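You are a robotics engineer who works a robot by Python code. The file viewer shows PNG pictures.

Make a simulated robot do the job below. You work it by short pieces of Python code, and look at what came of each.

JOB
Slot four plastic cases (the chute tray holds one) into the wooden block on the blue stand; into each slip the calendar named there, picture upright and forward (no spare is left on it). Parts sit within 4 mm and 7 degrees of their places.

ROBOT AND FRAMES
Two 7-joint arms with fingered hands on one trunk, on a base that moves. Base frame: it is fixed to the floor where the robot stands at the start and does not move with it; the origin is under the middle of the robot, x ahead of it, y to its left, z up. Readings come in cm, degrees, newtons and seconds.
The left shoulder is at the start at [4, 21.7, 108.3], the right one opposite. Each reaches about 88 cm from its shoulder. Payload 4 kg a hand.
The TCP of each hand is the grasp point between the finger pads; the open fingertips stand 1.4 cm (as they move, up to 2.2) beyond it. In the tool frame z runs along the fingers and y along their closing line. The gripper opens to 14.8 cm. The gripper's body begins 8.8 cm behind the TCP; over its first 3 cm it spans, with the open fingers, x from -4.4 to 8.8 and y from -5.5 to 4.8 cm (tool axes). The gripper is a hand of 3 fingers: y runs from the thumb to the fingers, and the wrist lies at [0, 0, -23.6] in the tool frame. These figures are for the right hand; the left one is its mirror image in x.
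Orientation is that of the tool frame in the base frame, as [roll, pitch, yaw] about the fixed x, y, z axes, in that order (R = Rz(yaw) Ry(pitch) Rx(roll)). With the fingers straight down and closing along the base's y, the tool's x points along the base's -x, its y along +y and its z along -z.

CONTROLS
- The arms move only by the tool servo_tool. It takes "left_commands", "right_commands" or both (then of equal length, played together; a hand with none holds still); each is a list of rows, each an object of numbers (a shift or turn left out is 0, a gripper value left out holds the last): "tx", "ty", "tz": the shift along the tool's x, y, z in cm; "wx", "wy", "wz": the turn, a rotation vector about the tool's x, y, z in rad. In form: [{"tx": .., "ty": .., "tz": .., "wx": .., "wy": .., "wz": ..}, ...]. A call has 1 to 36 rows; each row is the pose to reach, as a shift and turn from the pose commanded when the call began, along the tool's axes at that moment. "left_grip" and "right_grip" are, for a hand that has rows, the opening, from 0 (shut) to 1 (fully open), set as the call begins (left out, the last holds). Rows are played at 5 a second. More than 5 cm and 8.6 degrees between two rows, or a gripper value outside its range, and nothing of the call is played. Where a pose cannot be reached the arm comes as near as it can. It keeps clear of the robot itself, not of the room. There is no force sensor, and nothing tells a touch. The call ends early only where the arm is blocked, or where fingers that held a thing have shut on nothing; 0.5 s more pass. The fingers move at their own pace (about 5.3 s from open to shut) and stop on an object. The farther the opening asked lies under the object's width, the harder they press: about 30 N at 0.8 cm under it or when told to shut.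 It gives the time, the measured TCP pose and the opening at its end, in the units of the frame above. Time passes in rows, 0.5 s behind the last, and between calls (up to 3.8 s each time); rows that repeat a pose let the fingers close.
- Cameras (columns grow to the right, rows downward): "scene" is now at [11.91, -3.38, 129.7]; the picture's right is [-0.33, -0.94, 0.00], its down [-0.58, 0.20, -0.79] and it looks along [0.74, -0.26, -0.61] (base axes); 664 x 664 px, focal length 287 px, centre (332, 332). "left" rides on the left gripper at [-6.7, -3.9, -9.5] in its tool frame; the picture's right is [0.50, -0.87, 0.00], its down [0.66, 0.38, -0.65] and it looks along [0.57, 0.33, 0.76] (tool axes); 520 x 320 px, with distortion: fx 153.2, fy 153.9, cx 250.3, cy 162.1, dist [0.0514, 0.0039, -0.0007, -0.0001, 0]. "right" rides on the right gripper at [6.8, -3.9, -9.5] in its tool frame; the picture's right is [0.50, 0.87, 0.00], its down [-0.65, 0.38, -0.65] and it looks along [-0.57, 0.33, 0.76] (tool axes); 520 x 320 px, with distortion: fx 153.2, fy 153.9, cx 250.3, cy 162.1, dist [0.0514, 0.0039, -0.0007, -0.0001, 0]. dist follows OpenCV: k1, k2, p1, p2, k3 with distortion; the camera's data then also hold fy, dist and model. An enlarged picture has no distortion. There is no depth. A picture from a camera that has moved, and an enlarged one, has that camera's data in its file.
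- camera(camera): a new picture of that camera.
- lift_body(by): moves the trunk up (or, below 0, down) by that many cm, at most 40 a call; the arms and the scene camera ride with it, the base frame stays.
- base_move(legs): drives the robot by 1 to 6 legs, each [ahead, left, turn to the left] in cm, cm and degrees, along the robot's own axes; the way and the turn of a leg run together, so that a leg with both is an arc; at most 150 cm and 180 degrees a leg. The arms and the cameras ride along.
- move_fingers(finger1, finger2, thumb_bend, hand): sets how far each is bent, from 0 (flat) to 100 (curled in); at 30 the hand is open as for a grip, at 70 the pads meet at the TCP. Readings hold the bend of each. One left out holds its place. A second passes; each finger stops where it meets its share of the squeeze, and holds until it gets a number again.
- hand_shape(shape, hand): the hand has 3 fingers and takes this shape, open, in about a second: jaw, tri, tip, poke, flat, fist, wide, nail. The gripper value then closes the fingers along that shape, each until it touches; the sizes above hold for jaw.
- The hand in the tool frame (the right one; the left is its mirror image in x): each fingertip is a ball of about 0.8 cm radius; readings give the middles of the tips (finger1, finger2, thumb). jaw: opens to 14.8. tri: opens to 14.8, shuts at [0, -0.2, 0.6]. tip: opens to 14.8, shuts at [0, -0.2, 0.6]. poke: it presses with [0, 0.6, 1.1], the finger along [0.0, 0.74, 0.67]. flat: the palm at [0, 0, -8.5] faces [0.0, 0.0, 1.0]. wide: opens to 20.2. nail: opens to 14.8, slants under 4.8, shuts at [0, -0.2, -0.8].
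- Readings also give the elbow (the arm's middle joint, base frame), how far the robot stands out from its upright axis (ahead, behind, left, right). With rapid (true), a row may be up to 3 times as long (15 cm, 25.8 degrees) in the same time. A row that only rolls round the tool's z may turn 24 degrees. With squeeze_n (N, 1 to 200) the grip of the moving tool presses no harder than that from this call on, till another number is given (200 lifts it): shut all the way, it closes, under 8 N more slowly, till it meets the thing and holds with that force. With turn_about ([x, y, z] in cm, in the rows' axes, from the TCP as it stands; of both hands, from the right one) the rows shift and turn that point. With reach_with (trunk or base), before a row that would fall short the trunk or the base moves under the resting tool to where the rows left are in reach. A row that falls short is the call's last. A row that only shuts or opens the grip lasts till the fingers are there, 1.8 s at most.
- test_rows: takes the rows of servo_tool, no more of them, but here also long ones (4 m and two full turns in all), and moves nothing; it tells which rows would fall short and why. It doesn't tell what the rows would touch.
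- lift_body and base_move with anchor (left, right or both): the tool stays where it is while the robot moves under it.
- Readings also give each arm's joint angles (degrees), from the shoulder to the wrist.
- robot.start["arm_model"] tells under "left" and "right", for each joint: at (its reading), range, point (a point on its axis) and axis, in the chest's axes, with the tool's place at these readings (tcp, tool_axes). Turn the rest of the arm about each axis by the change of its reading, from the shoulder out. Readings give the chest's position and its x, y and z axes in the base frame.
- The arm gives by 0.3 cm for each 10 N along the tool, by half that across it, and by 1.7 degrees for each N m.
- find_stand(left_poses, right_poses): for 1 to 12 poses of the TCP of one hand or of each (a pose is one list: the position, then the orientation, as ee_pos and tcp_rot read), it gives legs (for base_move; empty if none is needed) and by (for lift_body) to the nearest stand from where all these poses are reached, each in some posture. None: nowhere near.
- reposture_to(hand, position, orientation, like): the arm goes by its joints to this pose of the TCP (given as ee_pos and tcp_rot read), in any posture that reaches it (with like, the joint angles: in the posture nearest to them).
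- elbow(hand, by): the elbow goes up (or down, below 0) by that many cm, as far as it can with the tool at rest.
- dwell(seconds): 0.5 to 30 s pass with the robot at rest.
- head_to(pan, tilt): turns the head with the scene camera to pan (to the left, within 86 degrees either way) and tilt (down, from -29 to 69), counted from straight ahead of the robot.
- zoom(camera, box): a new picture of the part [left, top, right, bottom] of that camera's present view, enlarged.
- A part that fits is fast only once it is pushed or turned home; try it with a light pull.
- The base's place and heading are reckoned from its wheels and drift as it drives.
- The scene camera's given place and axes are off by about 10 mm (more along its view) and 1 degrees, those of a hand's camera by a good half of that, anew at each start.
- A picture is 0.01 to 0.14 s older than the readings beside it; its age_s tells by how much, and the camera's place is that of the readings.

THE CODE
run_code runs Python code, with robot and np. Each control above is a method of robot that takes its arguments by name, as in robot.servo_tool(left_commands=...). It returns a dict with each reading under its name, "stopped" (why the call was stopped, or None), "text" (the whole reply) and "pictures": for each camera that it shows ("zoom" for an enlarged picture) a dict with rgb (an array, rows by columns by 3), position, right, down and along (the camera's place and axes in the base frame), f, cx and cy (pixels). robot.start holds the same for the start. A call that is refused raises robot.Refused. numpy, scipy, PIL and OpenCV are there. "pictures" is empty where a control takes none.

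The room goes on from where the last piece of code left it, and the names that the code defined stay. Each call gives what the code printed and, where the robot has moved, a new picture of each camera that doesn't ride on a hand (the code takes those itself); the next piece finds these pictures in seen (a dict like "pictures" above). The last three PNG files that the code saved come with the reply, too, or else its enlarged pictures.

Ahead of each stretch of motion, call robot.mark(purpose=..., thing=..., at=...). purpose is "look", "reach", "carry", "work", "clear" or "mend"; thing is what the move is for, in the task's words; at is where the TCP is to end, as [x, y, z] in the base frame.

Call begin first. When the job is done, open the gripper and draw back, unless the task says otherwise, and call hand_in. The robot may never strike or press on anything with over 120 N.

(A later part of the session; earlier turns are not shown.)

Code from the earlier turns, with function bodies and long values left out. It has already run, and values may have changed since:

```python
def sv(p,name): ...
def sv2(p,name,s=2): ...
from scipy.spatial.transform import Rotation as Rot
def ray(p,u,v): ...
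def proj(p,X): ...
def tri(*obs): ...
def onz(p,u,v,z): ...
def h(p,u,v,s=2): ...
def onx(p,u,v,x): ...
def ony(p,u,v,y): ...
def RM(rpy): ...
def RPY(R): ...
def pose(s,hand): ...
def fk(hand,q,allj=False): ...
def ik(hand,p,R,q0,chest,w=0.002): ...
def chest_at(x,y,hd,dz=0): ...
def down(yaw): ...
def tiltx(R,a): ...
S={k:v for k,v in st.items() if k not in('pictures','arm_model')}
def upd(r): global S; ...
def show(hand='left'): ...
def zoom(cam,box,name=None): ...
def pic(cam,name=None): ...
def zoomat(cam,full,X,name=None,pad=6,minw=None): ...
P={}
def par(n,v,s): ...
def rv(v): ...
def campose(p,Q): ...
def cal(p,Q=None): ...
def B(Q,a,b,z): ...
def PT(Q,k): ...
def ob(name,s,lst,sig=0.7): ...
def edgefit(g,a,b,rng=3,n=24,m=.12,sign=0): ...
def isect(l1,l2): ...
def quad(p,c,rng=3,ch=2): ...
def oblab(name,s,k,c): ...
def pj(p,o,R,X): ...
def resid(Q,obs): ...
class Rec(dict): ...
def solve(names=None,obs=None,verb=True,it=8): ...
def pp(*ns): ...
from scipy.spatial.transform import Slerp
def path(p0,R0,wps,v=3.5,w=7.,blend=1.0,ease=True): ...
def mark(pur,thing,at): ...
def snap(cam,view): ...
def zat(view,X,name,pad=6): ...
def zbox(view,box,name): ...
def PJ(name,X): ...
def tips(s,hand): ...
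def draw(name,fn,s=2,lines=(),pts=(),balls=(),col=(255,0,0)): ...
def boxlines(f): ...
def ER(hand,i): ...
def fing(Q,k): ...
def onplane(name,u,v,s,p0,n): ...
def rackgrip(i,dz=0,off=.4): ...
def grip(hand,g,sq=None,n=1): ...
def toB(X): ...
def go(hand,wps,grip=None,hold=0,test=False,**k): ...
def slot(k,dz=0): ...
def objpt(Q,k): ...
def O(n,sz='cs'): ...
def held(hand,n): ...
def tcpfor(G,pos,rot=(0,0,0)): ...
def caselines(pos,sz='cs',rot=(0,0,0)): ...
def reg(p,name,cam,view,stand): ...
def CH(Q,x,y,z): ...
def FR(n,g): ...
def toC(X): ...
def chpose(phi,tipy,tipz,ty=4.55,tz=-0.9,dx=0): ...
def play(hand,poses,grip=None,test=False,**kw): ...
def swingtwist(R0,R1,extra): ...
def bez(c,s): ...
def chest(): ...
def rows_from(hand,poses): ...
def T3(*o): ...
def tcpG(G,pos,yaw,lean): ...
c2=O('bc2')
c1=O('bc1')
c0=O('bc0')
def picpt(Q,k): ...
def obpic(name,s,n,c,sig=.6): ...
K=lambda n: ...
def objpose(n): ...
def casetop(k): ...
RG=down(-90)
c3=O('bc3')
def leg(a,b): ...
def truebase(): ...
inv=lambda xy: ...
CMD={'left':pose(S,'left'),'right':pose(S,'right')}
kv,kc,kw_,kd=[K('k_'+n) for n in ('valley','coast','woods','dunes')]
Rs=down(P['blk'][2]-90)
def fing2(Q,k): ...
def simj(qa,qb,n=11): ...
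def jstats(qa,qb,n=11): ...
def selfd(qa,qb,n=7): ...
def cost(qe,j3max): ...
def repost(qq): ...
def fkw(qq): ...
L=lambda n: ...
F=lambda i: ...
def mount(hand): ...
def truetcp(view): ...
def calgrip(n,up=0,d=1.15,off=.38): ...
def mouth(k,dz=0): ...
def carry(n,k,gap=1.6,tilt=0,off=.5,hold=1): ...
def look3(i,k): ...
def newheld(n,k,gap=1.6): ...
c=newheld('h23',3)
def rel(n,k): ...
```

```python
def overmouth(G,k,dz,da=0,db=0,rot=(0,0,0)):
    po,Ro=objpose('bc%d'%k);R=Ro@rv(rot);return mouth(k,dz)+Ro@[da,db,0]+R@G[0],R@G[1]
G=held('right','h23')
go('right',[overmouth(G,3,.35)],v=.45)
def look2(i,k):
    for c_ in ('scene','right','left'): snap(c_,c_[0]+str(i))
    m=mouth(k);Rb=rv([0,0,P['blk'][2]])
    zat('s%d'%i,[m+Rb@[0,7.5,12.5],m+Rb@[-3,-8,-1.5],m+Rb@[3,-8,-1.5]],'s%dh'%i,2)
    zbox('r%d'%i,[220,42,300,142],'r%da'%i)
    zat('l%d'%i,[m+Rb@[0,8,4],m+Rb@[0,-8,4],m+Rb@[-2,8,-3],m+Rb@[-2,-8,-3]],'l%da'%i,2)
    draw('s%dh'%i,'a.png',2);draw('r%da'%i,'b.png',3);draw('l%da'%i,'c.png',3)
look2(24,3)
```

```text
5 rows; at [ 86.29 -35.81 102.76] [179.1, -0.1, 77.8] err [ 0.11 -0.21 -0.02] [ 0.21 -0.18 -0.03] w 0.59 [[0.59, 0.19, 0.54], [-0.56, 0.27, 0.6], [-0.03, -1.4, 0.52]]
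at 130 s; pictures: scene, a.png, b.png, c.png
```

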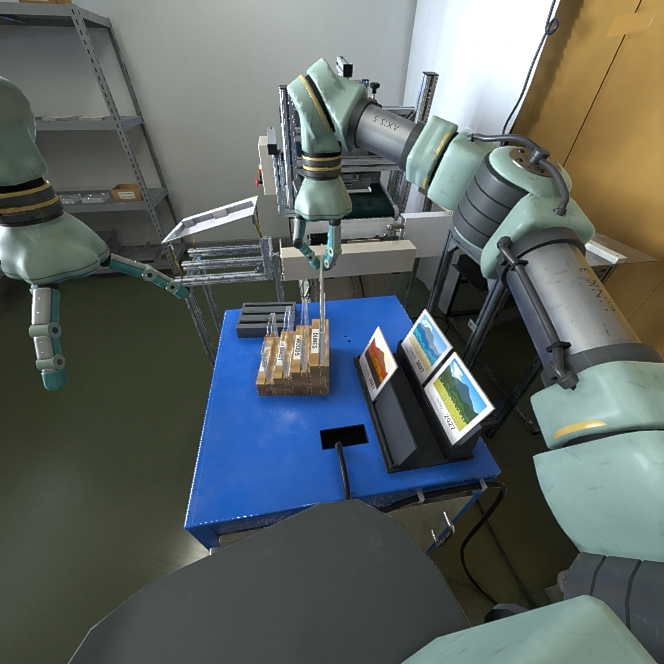

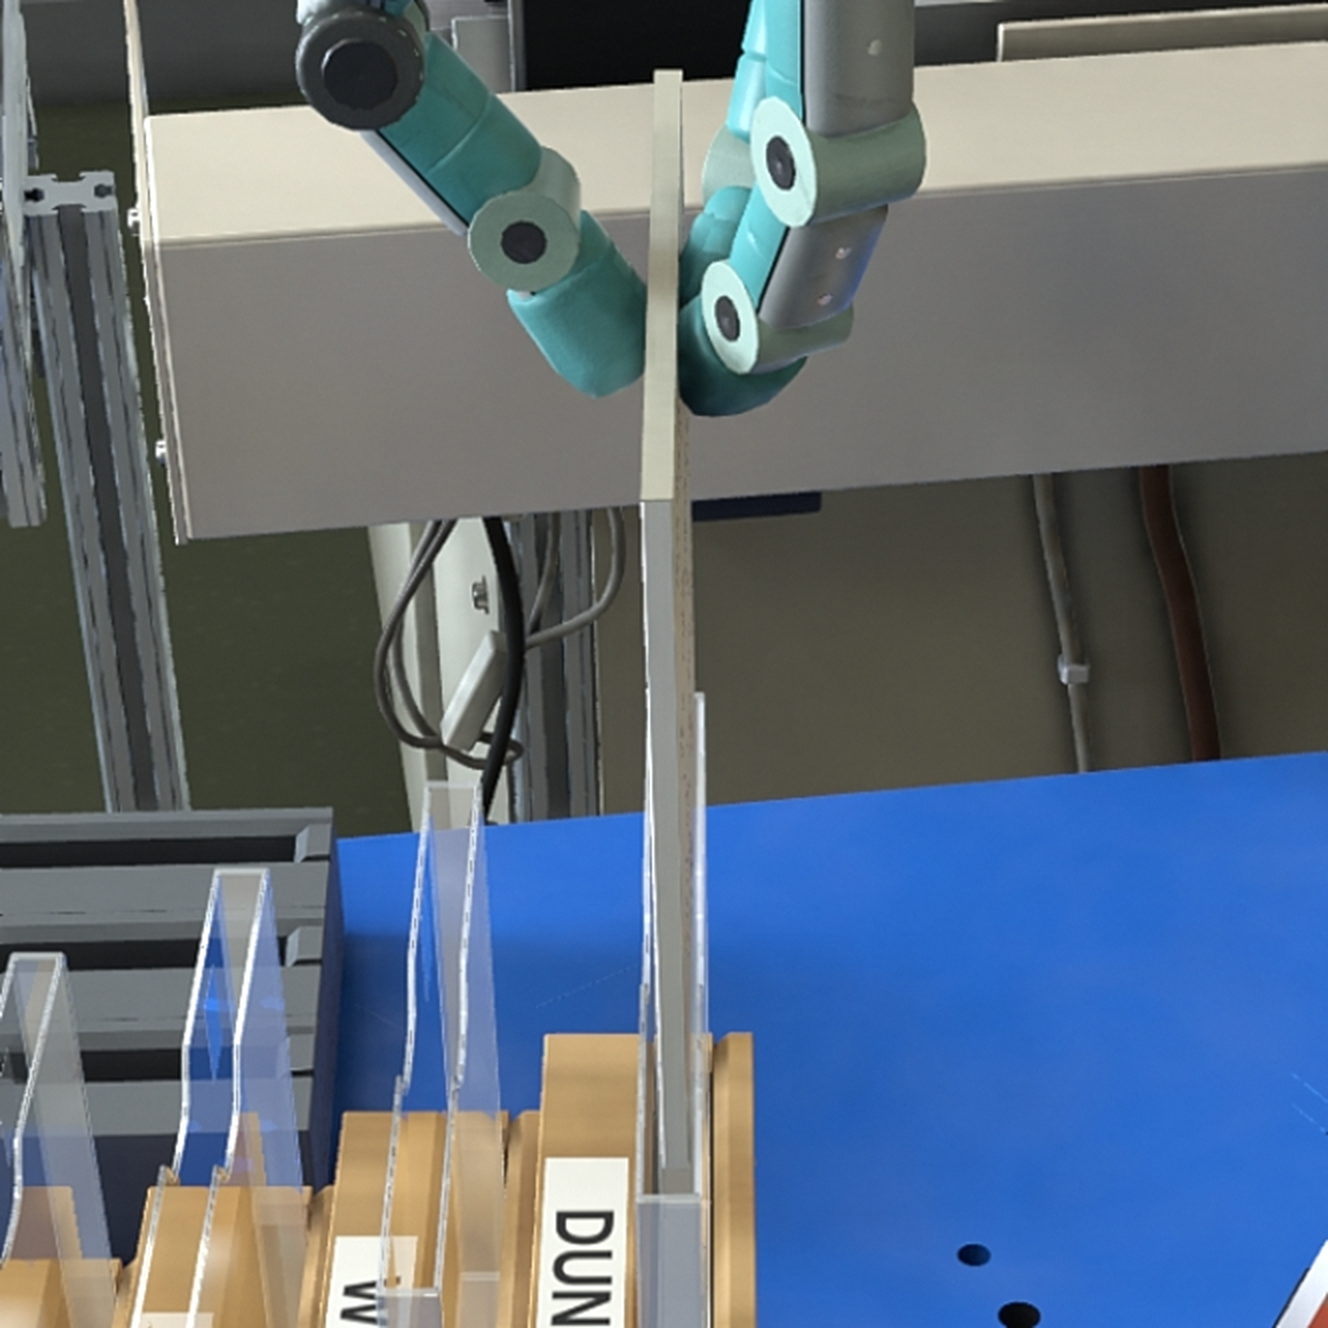

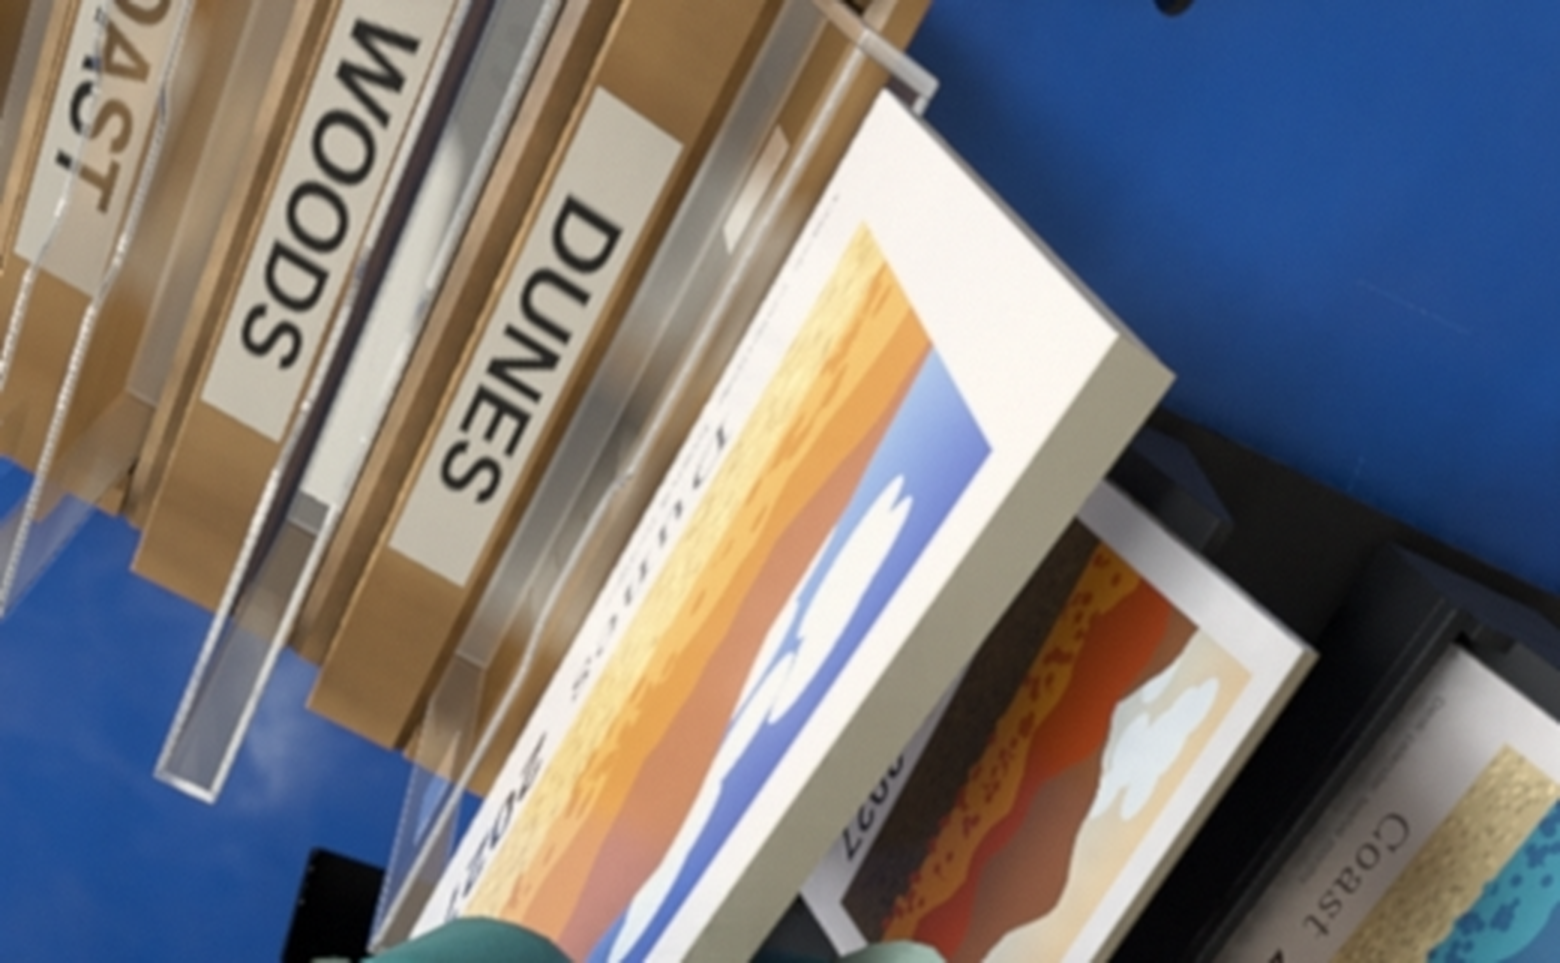

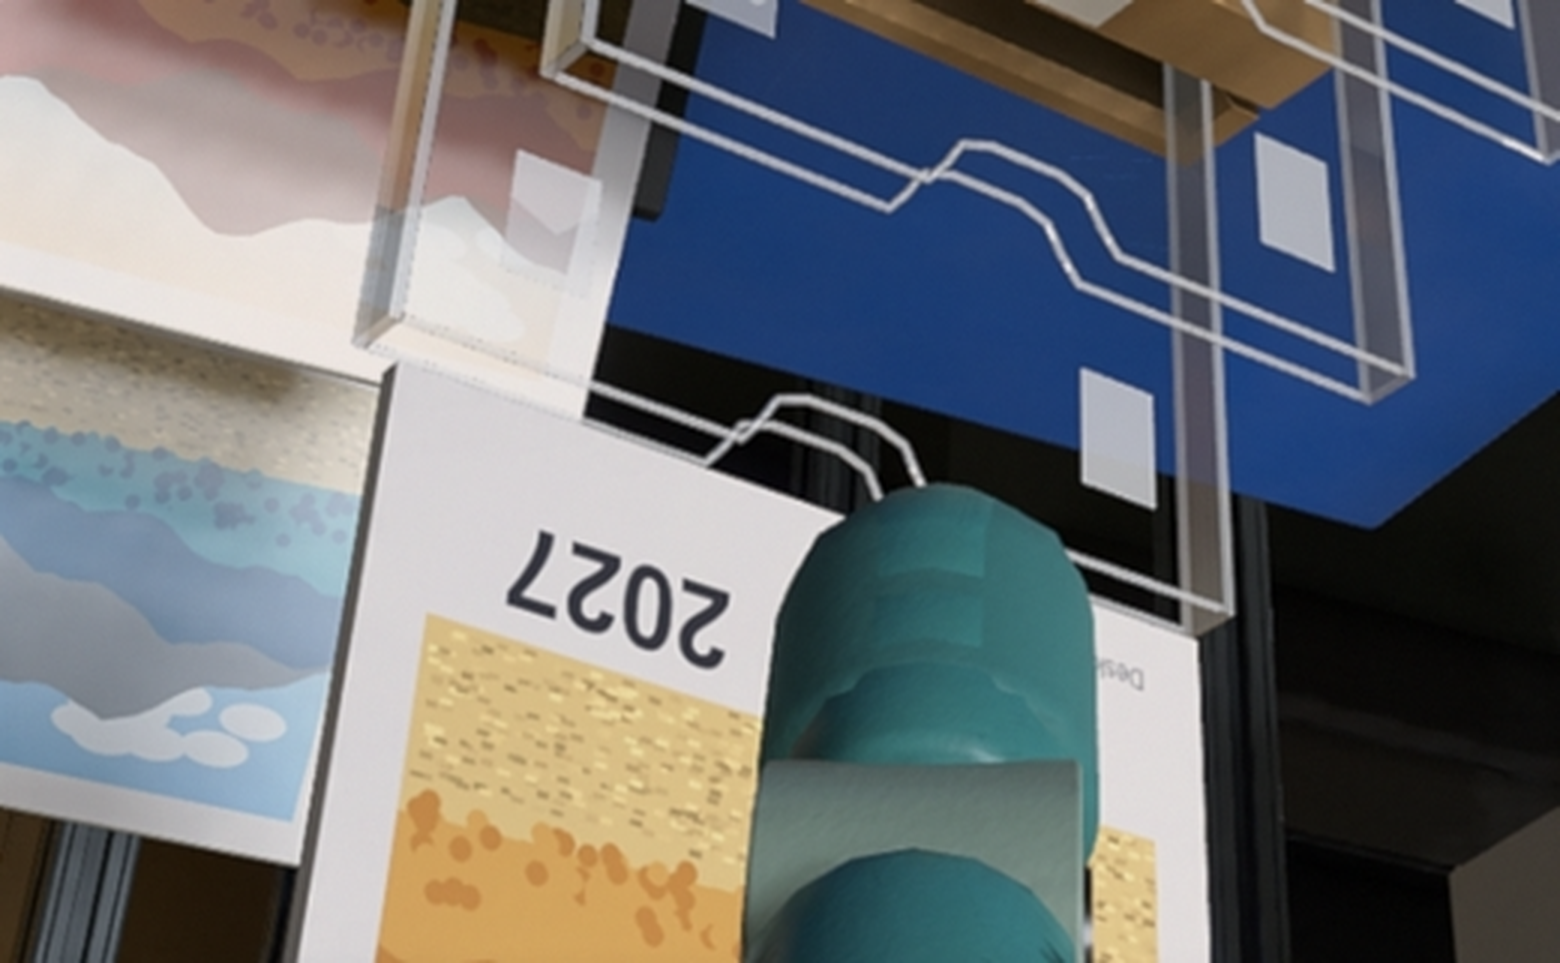

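```python
c=newheld('h24',3,.35)
ob('s24h',2,[(c(-1,1,1),654,70),(c(1,1,1),683,70),(c(-1,-1,1),640,500),(c(1,-1,1),673,500),(c(-1,-1,0),664,1170),(c3(1,1,1),705,692),(c3(-1,-1,1),636,1202),(c3(1,-1,1),702,1201),(c2(-1,1,1),426,782),(c2(1,1,1),482,781),(c1(-1,1,1),215,870),(c1(1,1,1),269,869),(c0(1,1,1),66,953),(('step',3,1),545,1035),(('back',1),752,1033)])
oblab('r24a',3,3,[683,146,461,587,388,547,600,85])
ob('r24a',3,[(c(-1,1,0),883,88),(c(-1,1,1),1120,334),(c(1,1,1),1178,377),(('line',c(-1,1,0),c(-1,-1,0)),411,932),(c3(1,1,1),942,80),(c3(-1,-1,1),366,950),(c2(-1,-1,1),152,774),(c2(1,-1,1),213,806),(('step',3,-1),306,706),(('step',2,-1),132,569),(kw_(1,1,1),1320,656)],.8)
obpic('r24a',3,'h24',[(995,450),None,None,(864,219)],1)
ob('l24a',3,[(c(-1,-1,0),398,360),(c(-1,1,0),1198,641),(c3(-1,1,1),1236,615),(c3(1,-1,1),351,343),(c2(-1,1,1),1415,377),(c2(1,1,1),1368,405),(c2(1,-1,1),539,74)],.8);obpic('l24a',3,'h24',[None,None,(427,613),(1156,841)],.8)
solve(verb=False);rel('h24',3)
m=mouth(3);Rb=rv([0,0,P['blk'][2]]);zat('s24',[m+Rb@[-2,-8,-1],m+Rb@[2,-6,2]],'s24n',1);draw('s24n','a.png',1)
```

```text
foot rel. mouth [0.14 0.02 0.35] rot [ 0.   -0.46 -0.07] ends [array([0.14, 6.84, 0.35]), array([ 0.13, -6.79,  0.35])]
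at 130 s; pictures: a.png
```

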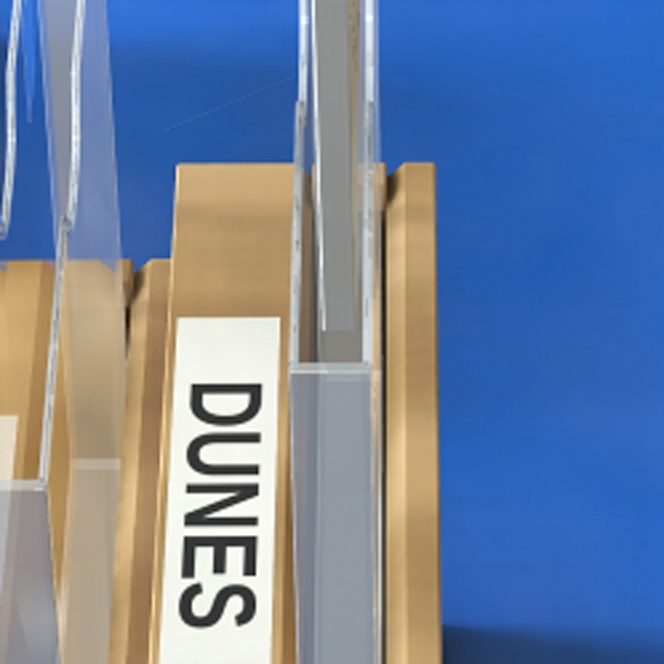

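```python
def shift(da,db,dz): p,R=CMD['right'];return p+rv([0,0,P['blk'][2]])@[da,db,dz],R
mark('work','slip the Dunes calendar into its case',mouth(3,.6))
play('right',[shift(-.11,-.02,-.08),shift(-.12,-.02,-.3),shift(-.12,-.02,-.7),shift(-.12,-.02,-1.2),shift(-.11,-.02,-1.8),shift(-.11,-.02,-2.2)])
look2(25,3)
```

```text
6 rows; at [ 86.15 -35.78 100.75] [179.1, -0.1, 77.8] err [ 0.09 -0.18  0.17] [ 0.21 -0.18 -0.03] w 0.59 [[0.59, 0.19, 0.54], [-0.56, 0.27, 0.6], [-0.03, -1.4, 0.52]]
at 131 s; pictures: scene, a.png, b.png, c.png
```

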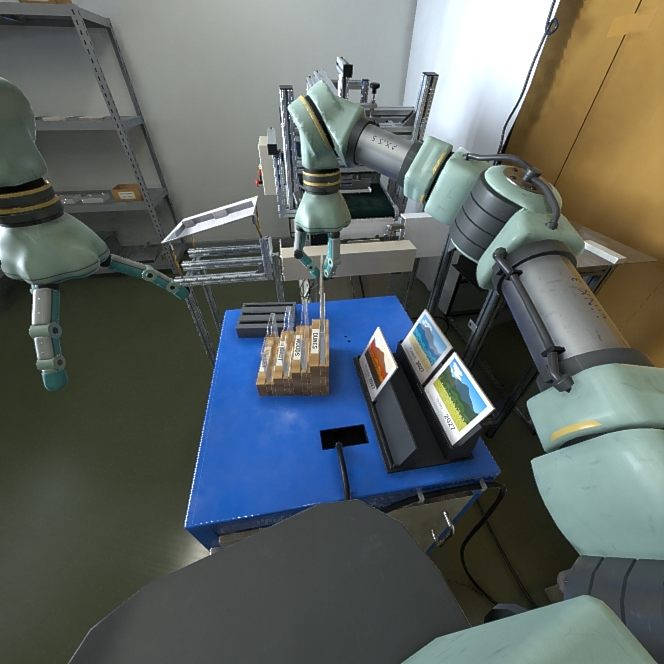

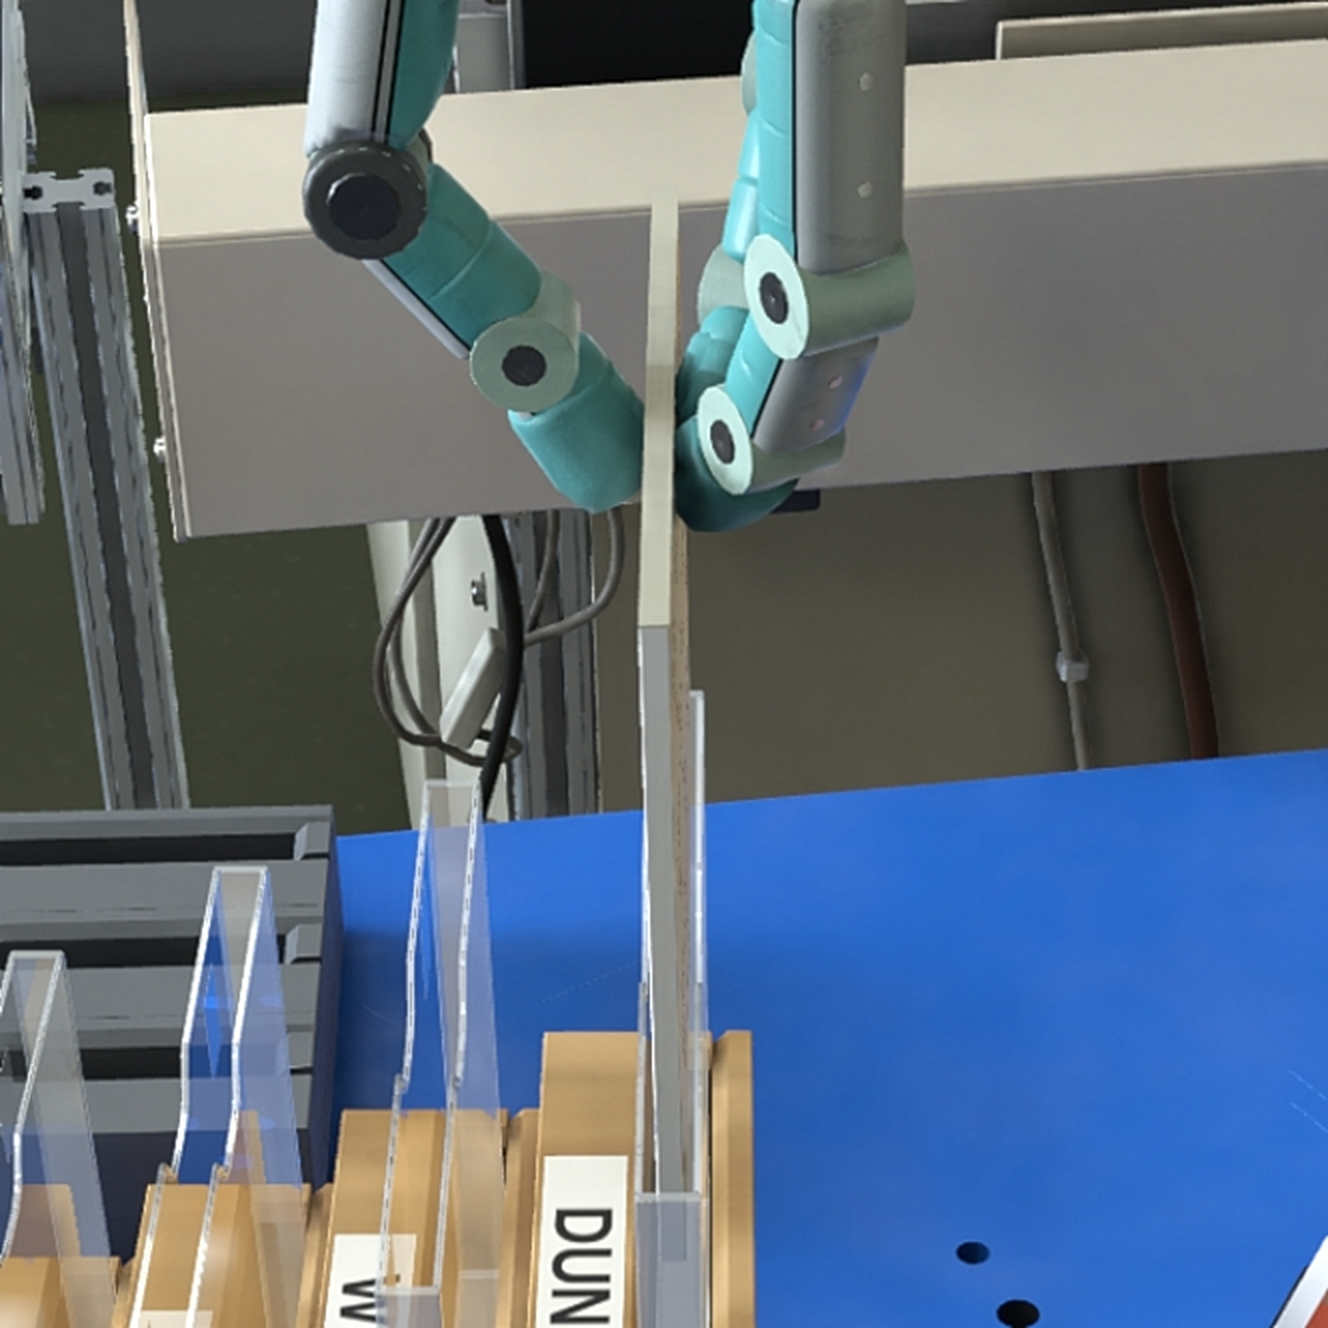

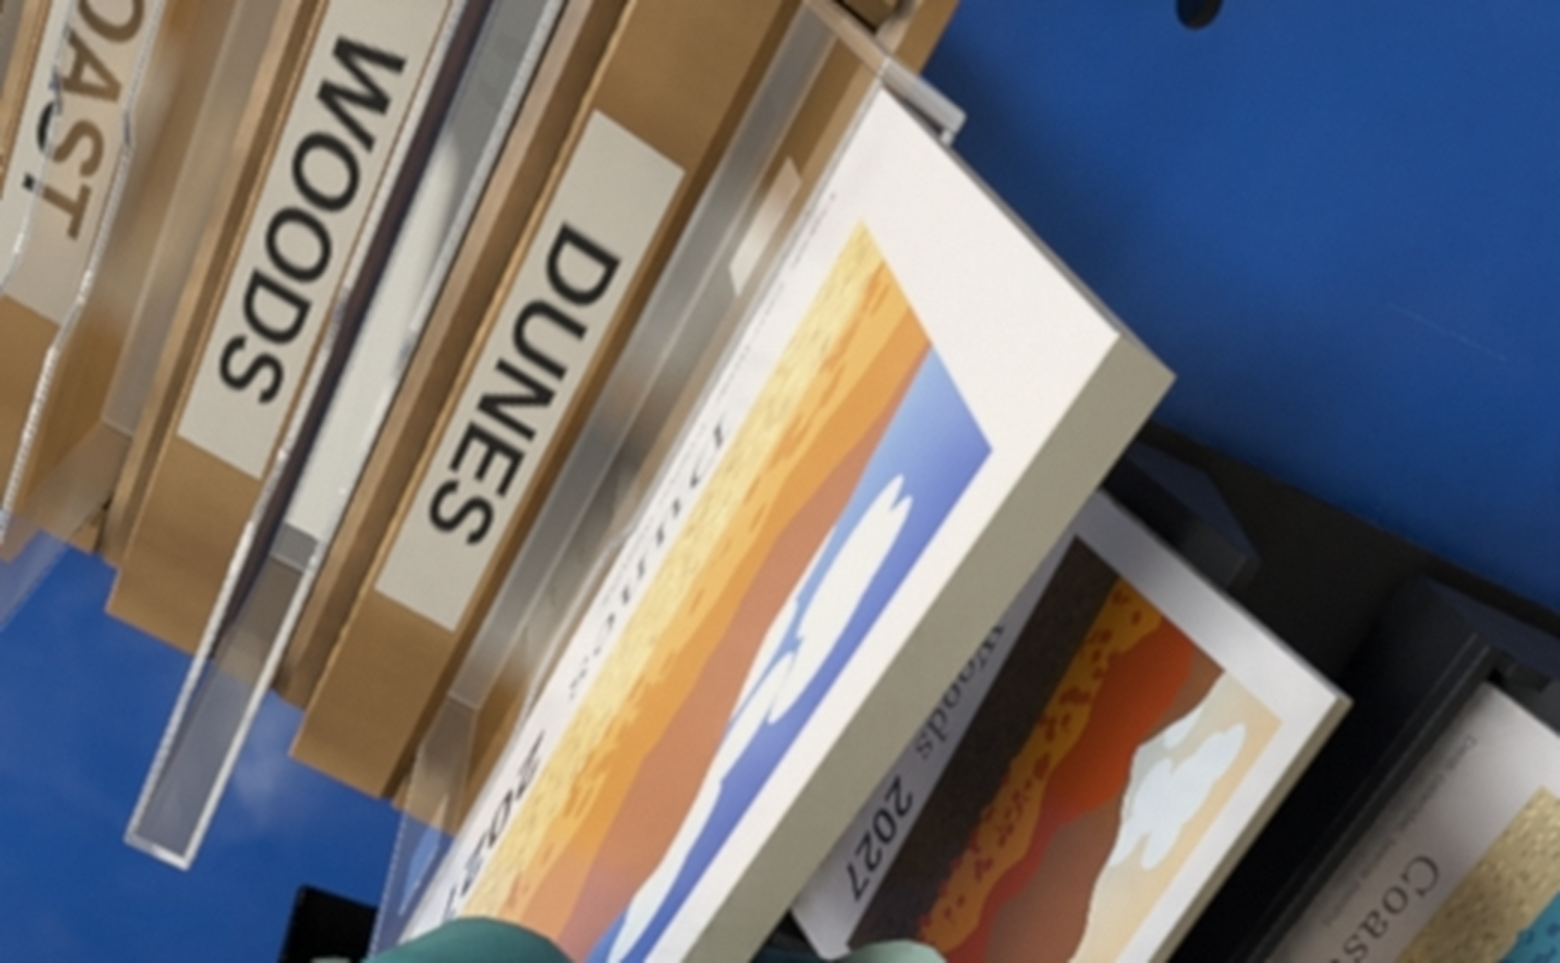

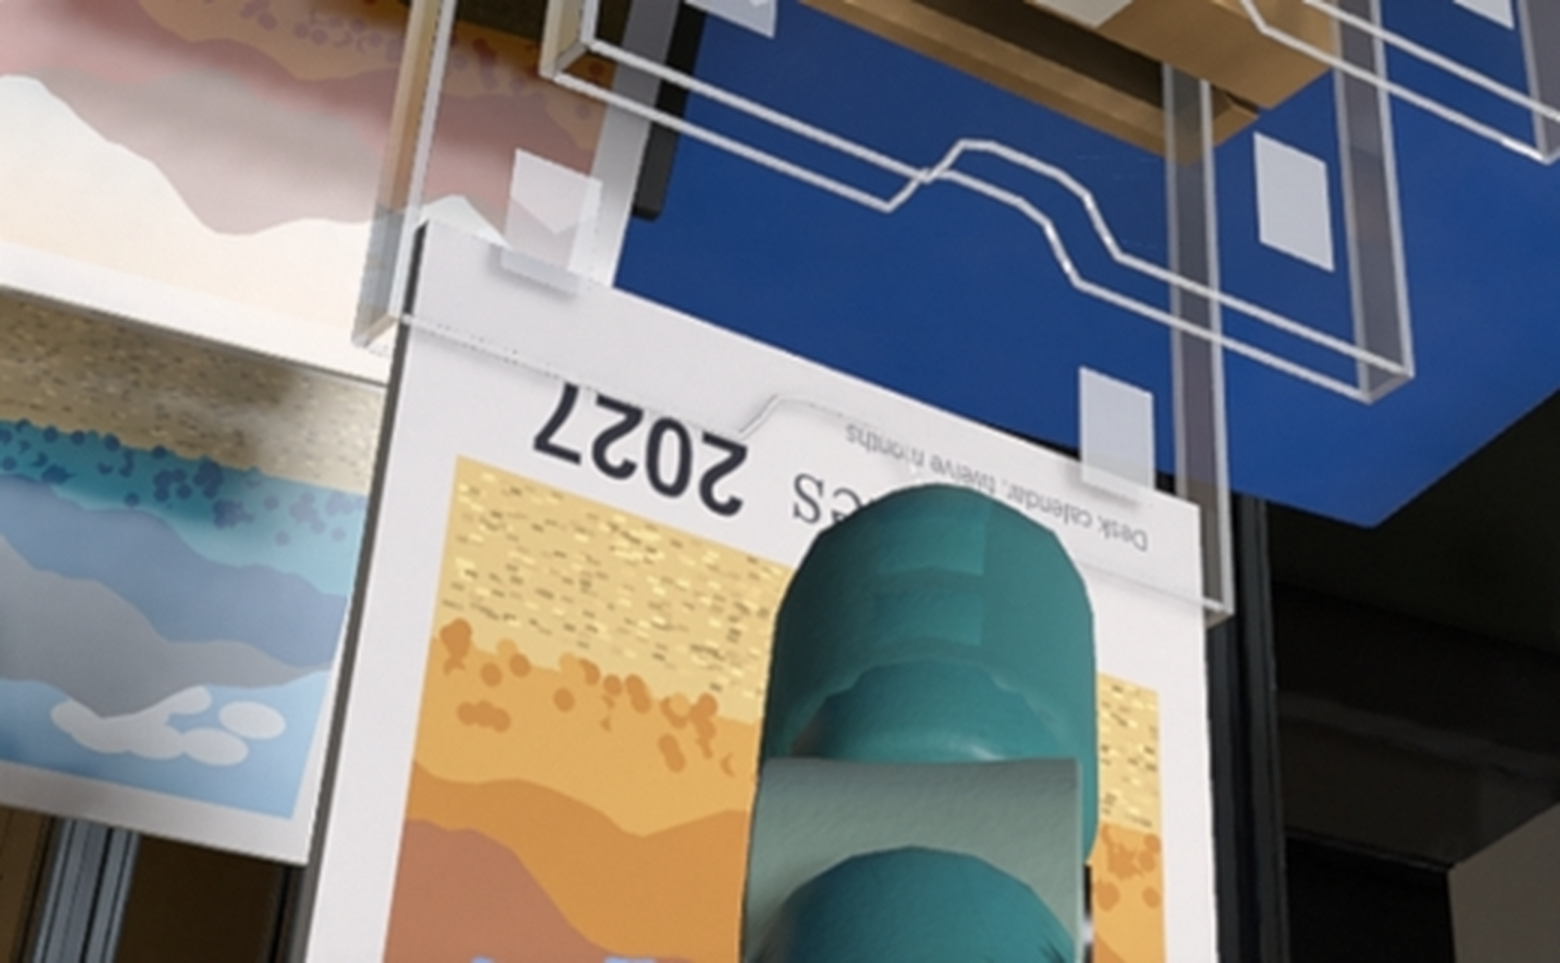

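```python
dz=mouth(3)[2]+.75-CMD['right'][0][2]
go('right',[shift(.08,0,dz)],v=1.2)
def look1(i,k):
    for c_ in ('scene','right','left'): snap(c_,c_[0]+str(i))
    m=mouth(k);Rb=rv([0,0,P['blk'][2]])
    zat('s%d'%i,[m+Rb@[0,7.5,4],m+Rb@[-5,-8,-13],m+Rb@[5,-8,-13]],'s%dh'%i,2)
    zat('l%d'%i,[m+Rb@[0,8,4],m+Rb@[0,-8,4],m+Rb@[-2,8,-12],m+Rb@[-2,-8,-12]],'l%da'%i,2)
    draw('s%dh'%i,'a.png',1);draw('r%d'%i,'b.png',2);draw('l%da'%i,'c.png',2)
look1(26,3)
```

```text
10 rows; at [ 86.41 -35.7   91.93] [179.1, -0.1, 77.8] err [ 0.27 -0.08  0.07] [ 0.21 -0.18 -0.03] w 0.59 [[0.59, 0.19, 0.54], [-0.56, 0.27, 0.6], [-0.03, -1.4, 0.52]]
at 134 s; pictures: scene, a.png, b.png, c.png
```

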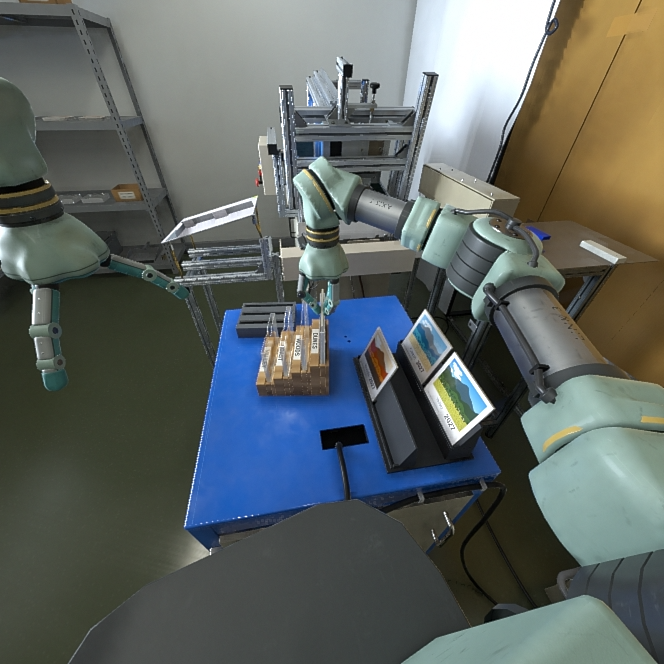

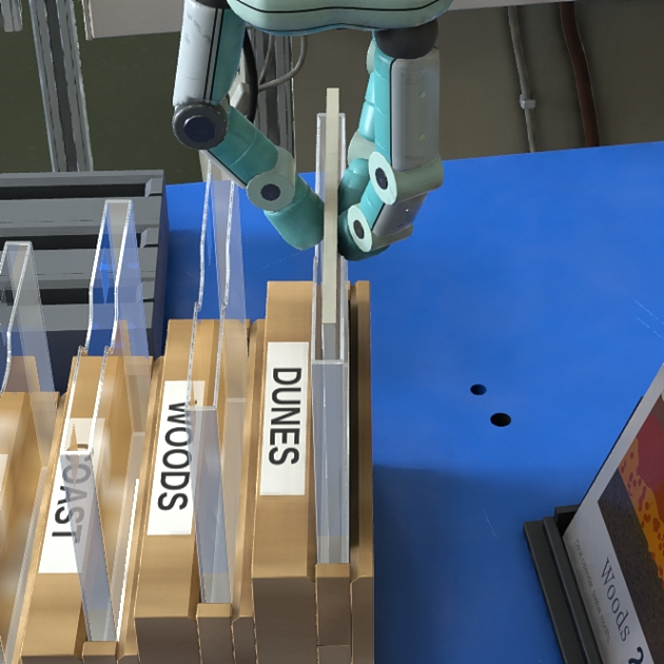

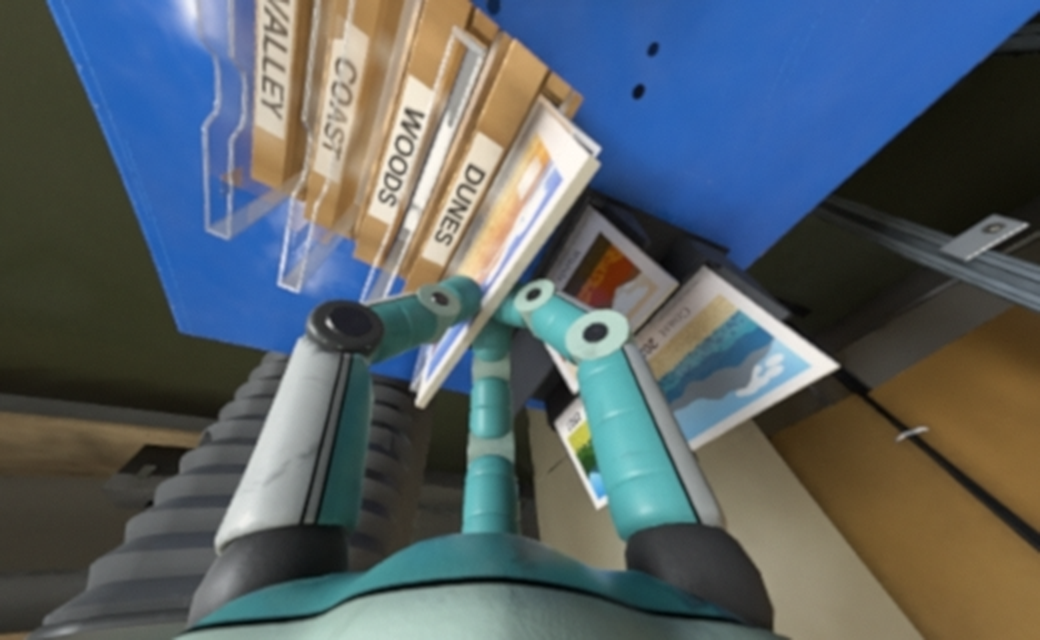

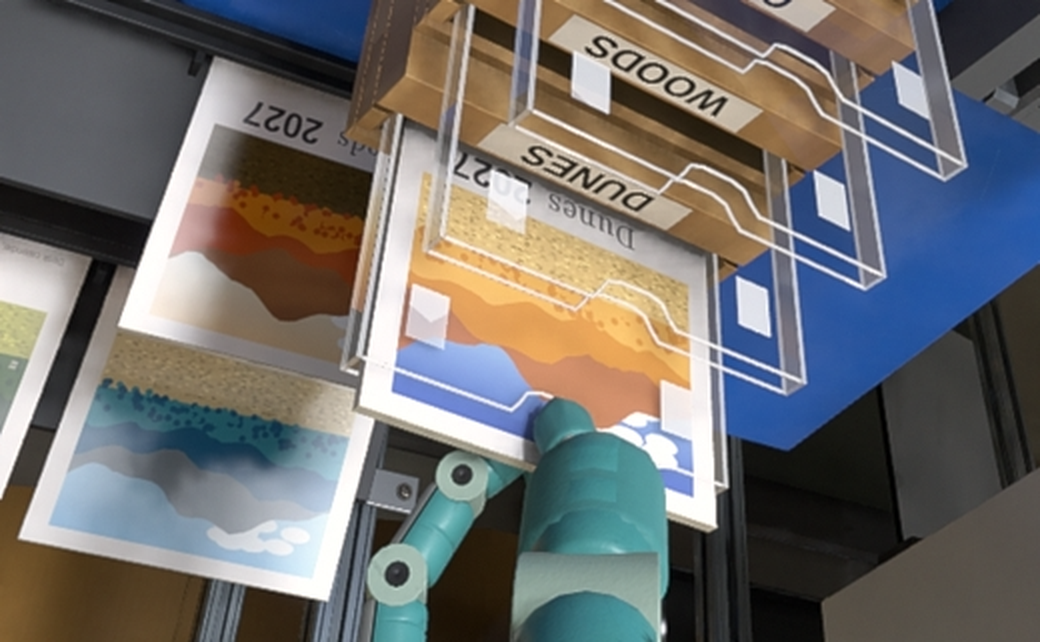

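```python
mark('clear','Dunes calendar',CMD['right'][0]+[0,0,3])
grip('right',0.18)
look1(27,3)
def seated(k):
    po,Ro=objpose('bc%d'%k);return caselines(po+Ro@[0,0,.15],'ks')
draw('l27a','c.png',3,lines=seated(3));draw('s27h','a.png',2,lines=seated(3))
```

```text
t 134.7 w 2.71 [63.0, 63.0, 62.0] [[1.75, 0.95, 0.59], [-1.74, 1.0, 0.57], [-0.01, -2.16, 0.63]] [86.41, -35.7, 91.96] [179.1, -0.1, 77.8]
at 135 s; pictures: scene, b.png, c.png, a.png
```

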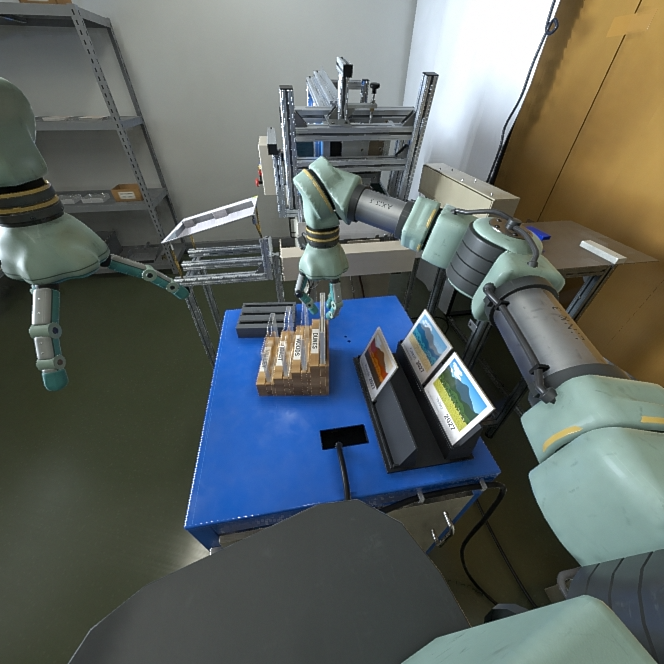

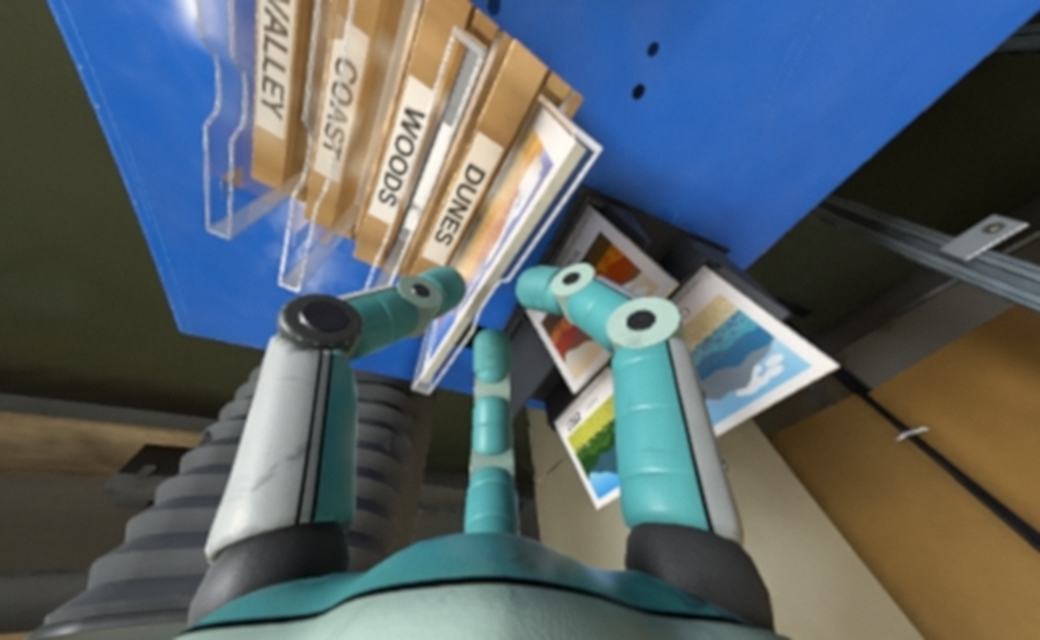

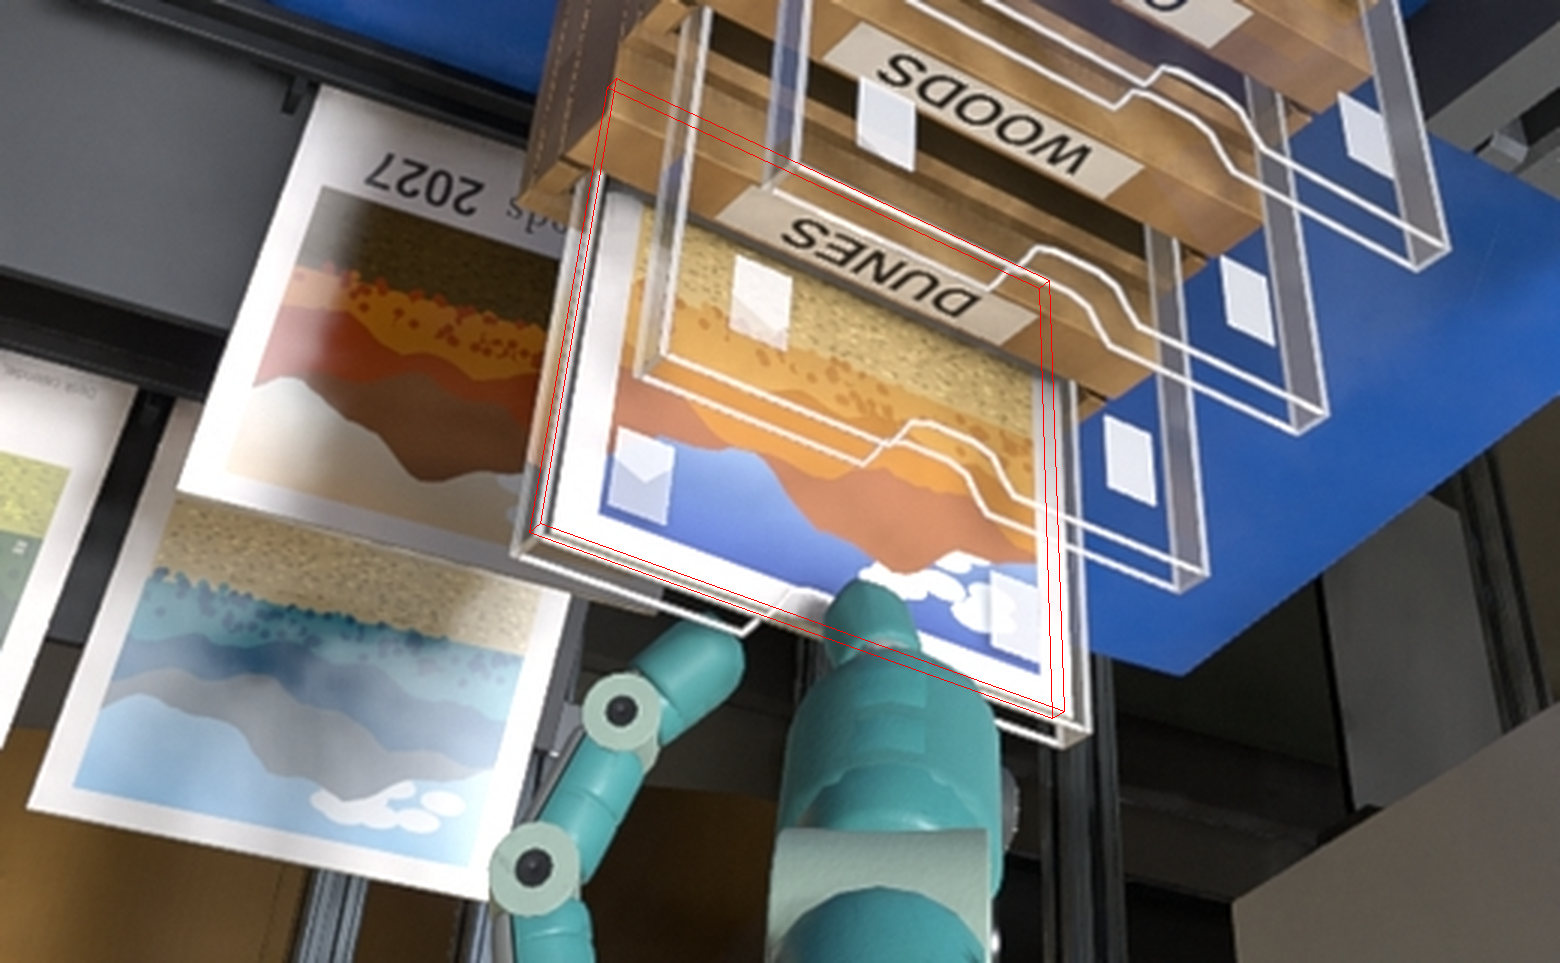

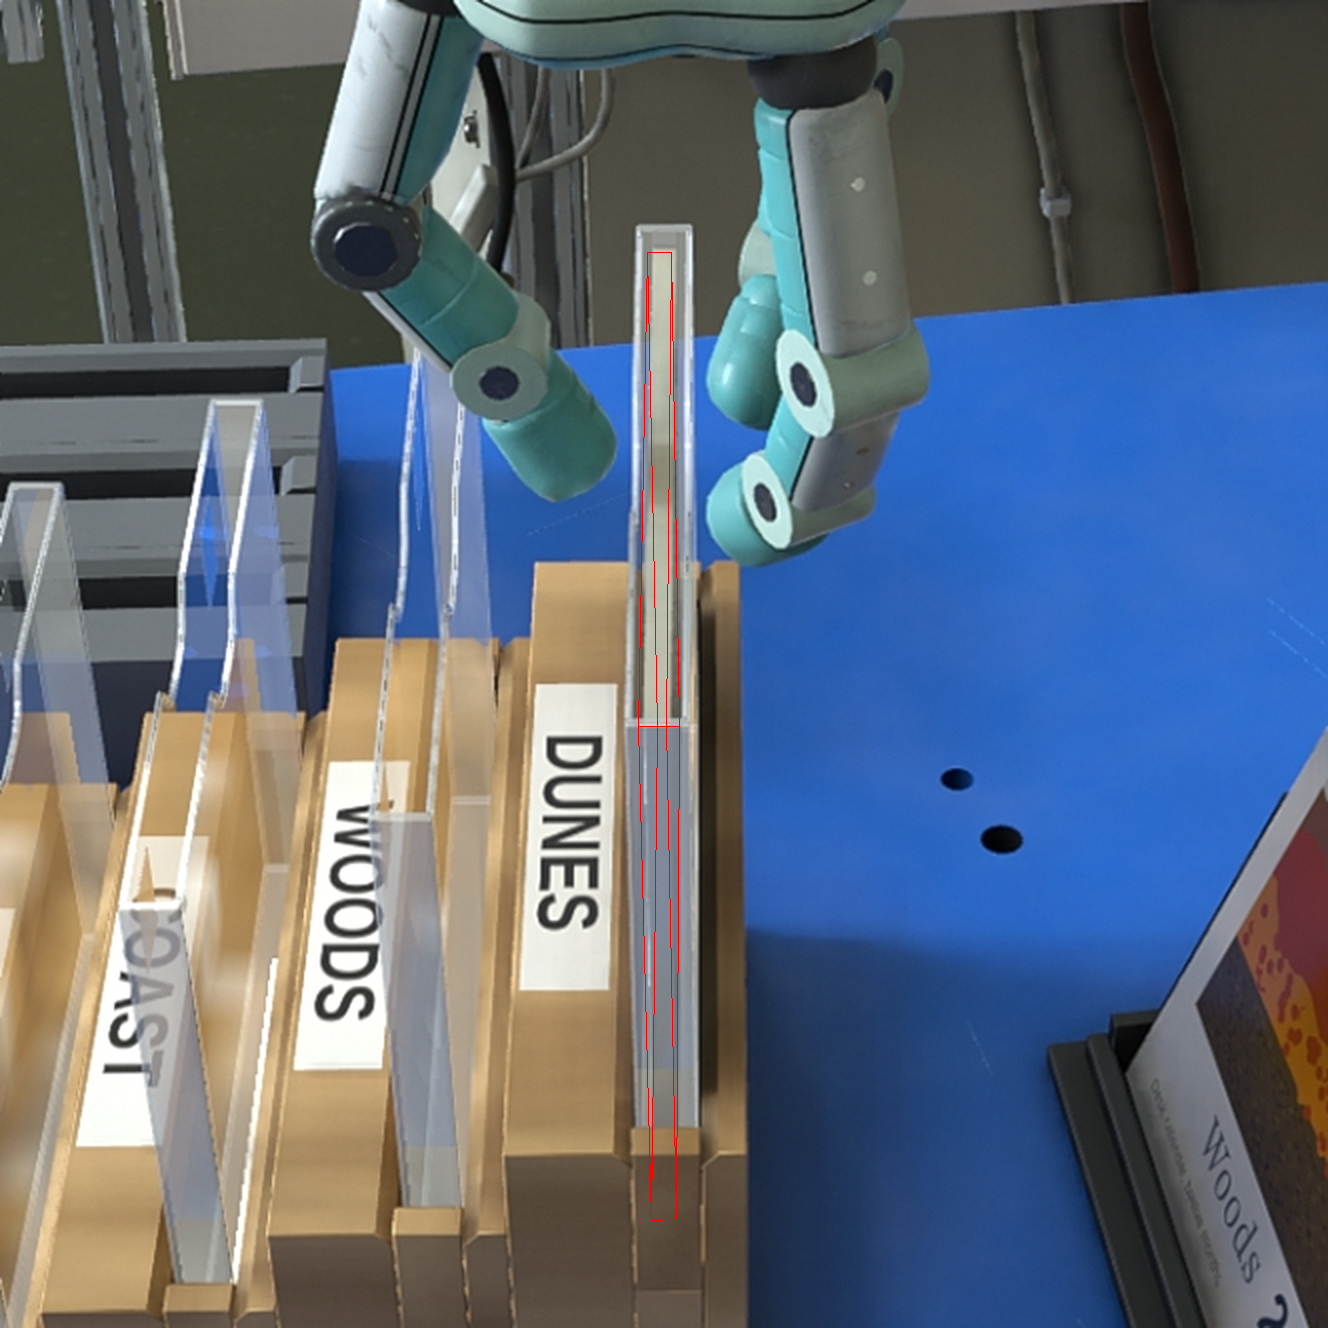

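```python
CMD['right']=(CMD['right'][0]+[.2,-.12,.03],CMD['right'][1])
def calgrip(n,up=0,d=1.15,off=.5):
    po,Ro=objpose('k_'+n);return po+Ro@[off,0,P['ks'][2]-d+.55+up],Ro@RG
def fetch(n):
    p0,R0_=CMD['right'];mark('reach',n.capitalize()+' calendar',calgrip(n)[0])
    zc=mouth(3)[2]+4.5;a=calgrip(n,6.5);mid=Slerp([0,1],Rot.from_matrix([R0_,a[1]]))(.6).as_matrix()
    w2=np.r_[(p0*.3+a[0]*.7)[:2],zc]
    r=go('right',[(np.r_[p0[:2],zc],R0_),(w2,mid),a,calgrip(n,3),calgrip(n)],v=1.9,w=5,hold=1)
    po,Ro=objpose('k_'+n);print('tips in calendar frame',(tips(S,'right')-po)@Ro)
    return r
r=fetch('woods')
if not r['stopped']: grip('right',0,8)
snap('right','r28');zbox('r28',[195,40,340,215],'r28a');draw('r28a','b.png',2,lines=L('woods'))
```

```text
19 rows; at [ 99.64 -41.99  82.98] [-160.0, 0.2, 86.2] err [0.08 0.   0.03] [-0.19 -0.14  0.26] w 2.71 [[1.81, 1.11, 0.62], [-1.89, 1.11, 0.61], [-0.05, -2.07, 0.59]]
tips in calendar frame [[ 1.67  1.82 10.59]
 [ 1.68 -1.88 10.62]
 [-1.51 -0.05 10.62]]
t 140.5 w 0.46 [71.0, 70.0, 67.0] [[0.61, 0.28, 0.56], [-0.59, 0.25, 0.57], [0.03, -1.21, 0.61]] [99.64, -41.99, 82.97] [-160.0, 0.2, 86.2]
at 141 s; pictures: scene, b.png
```

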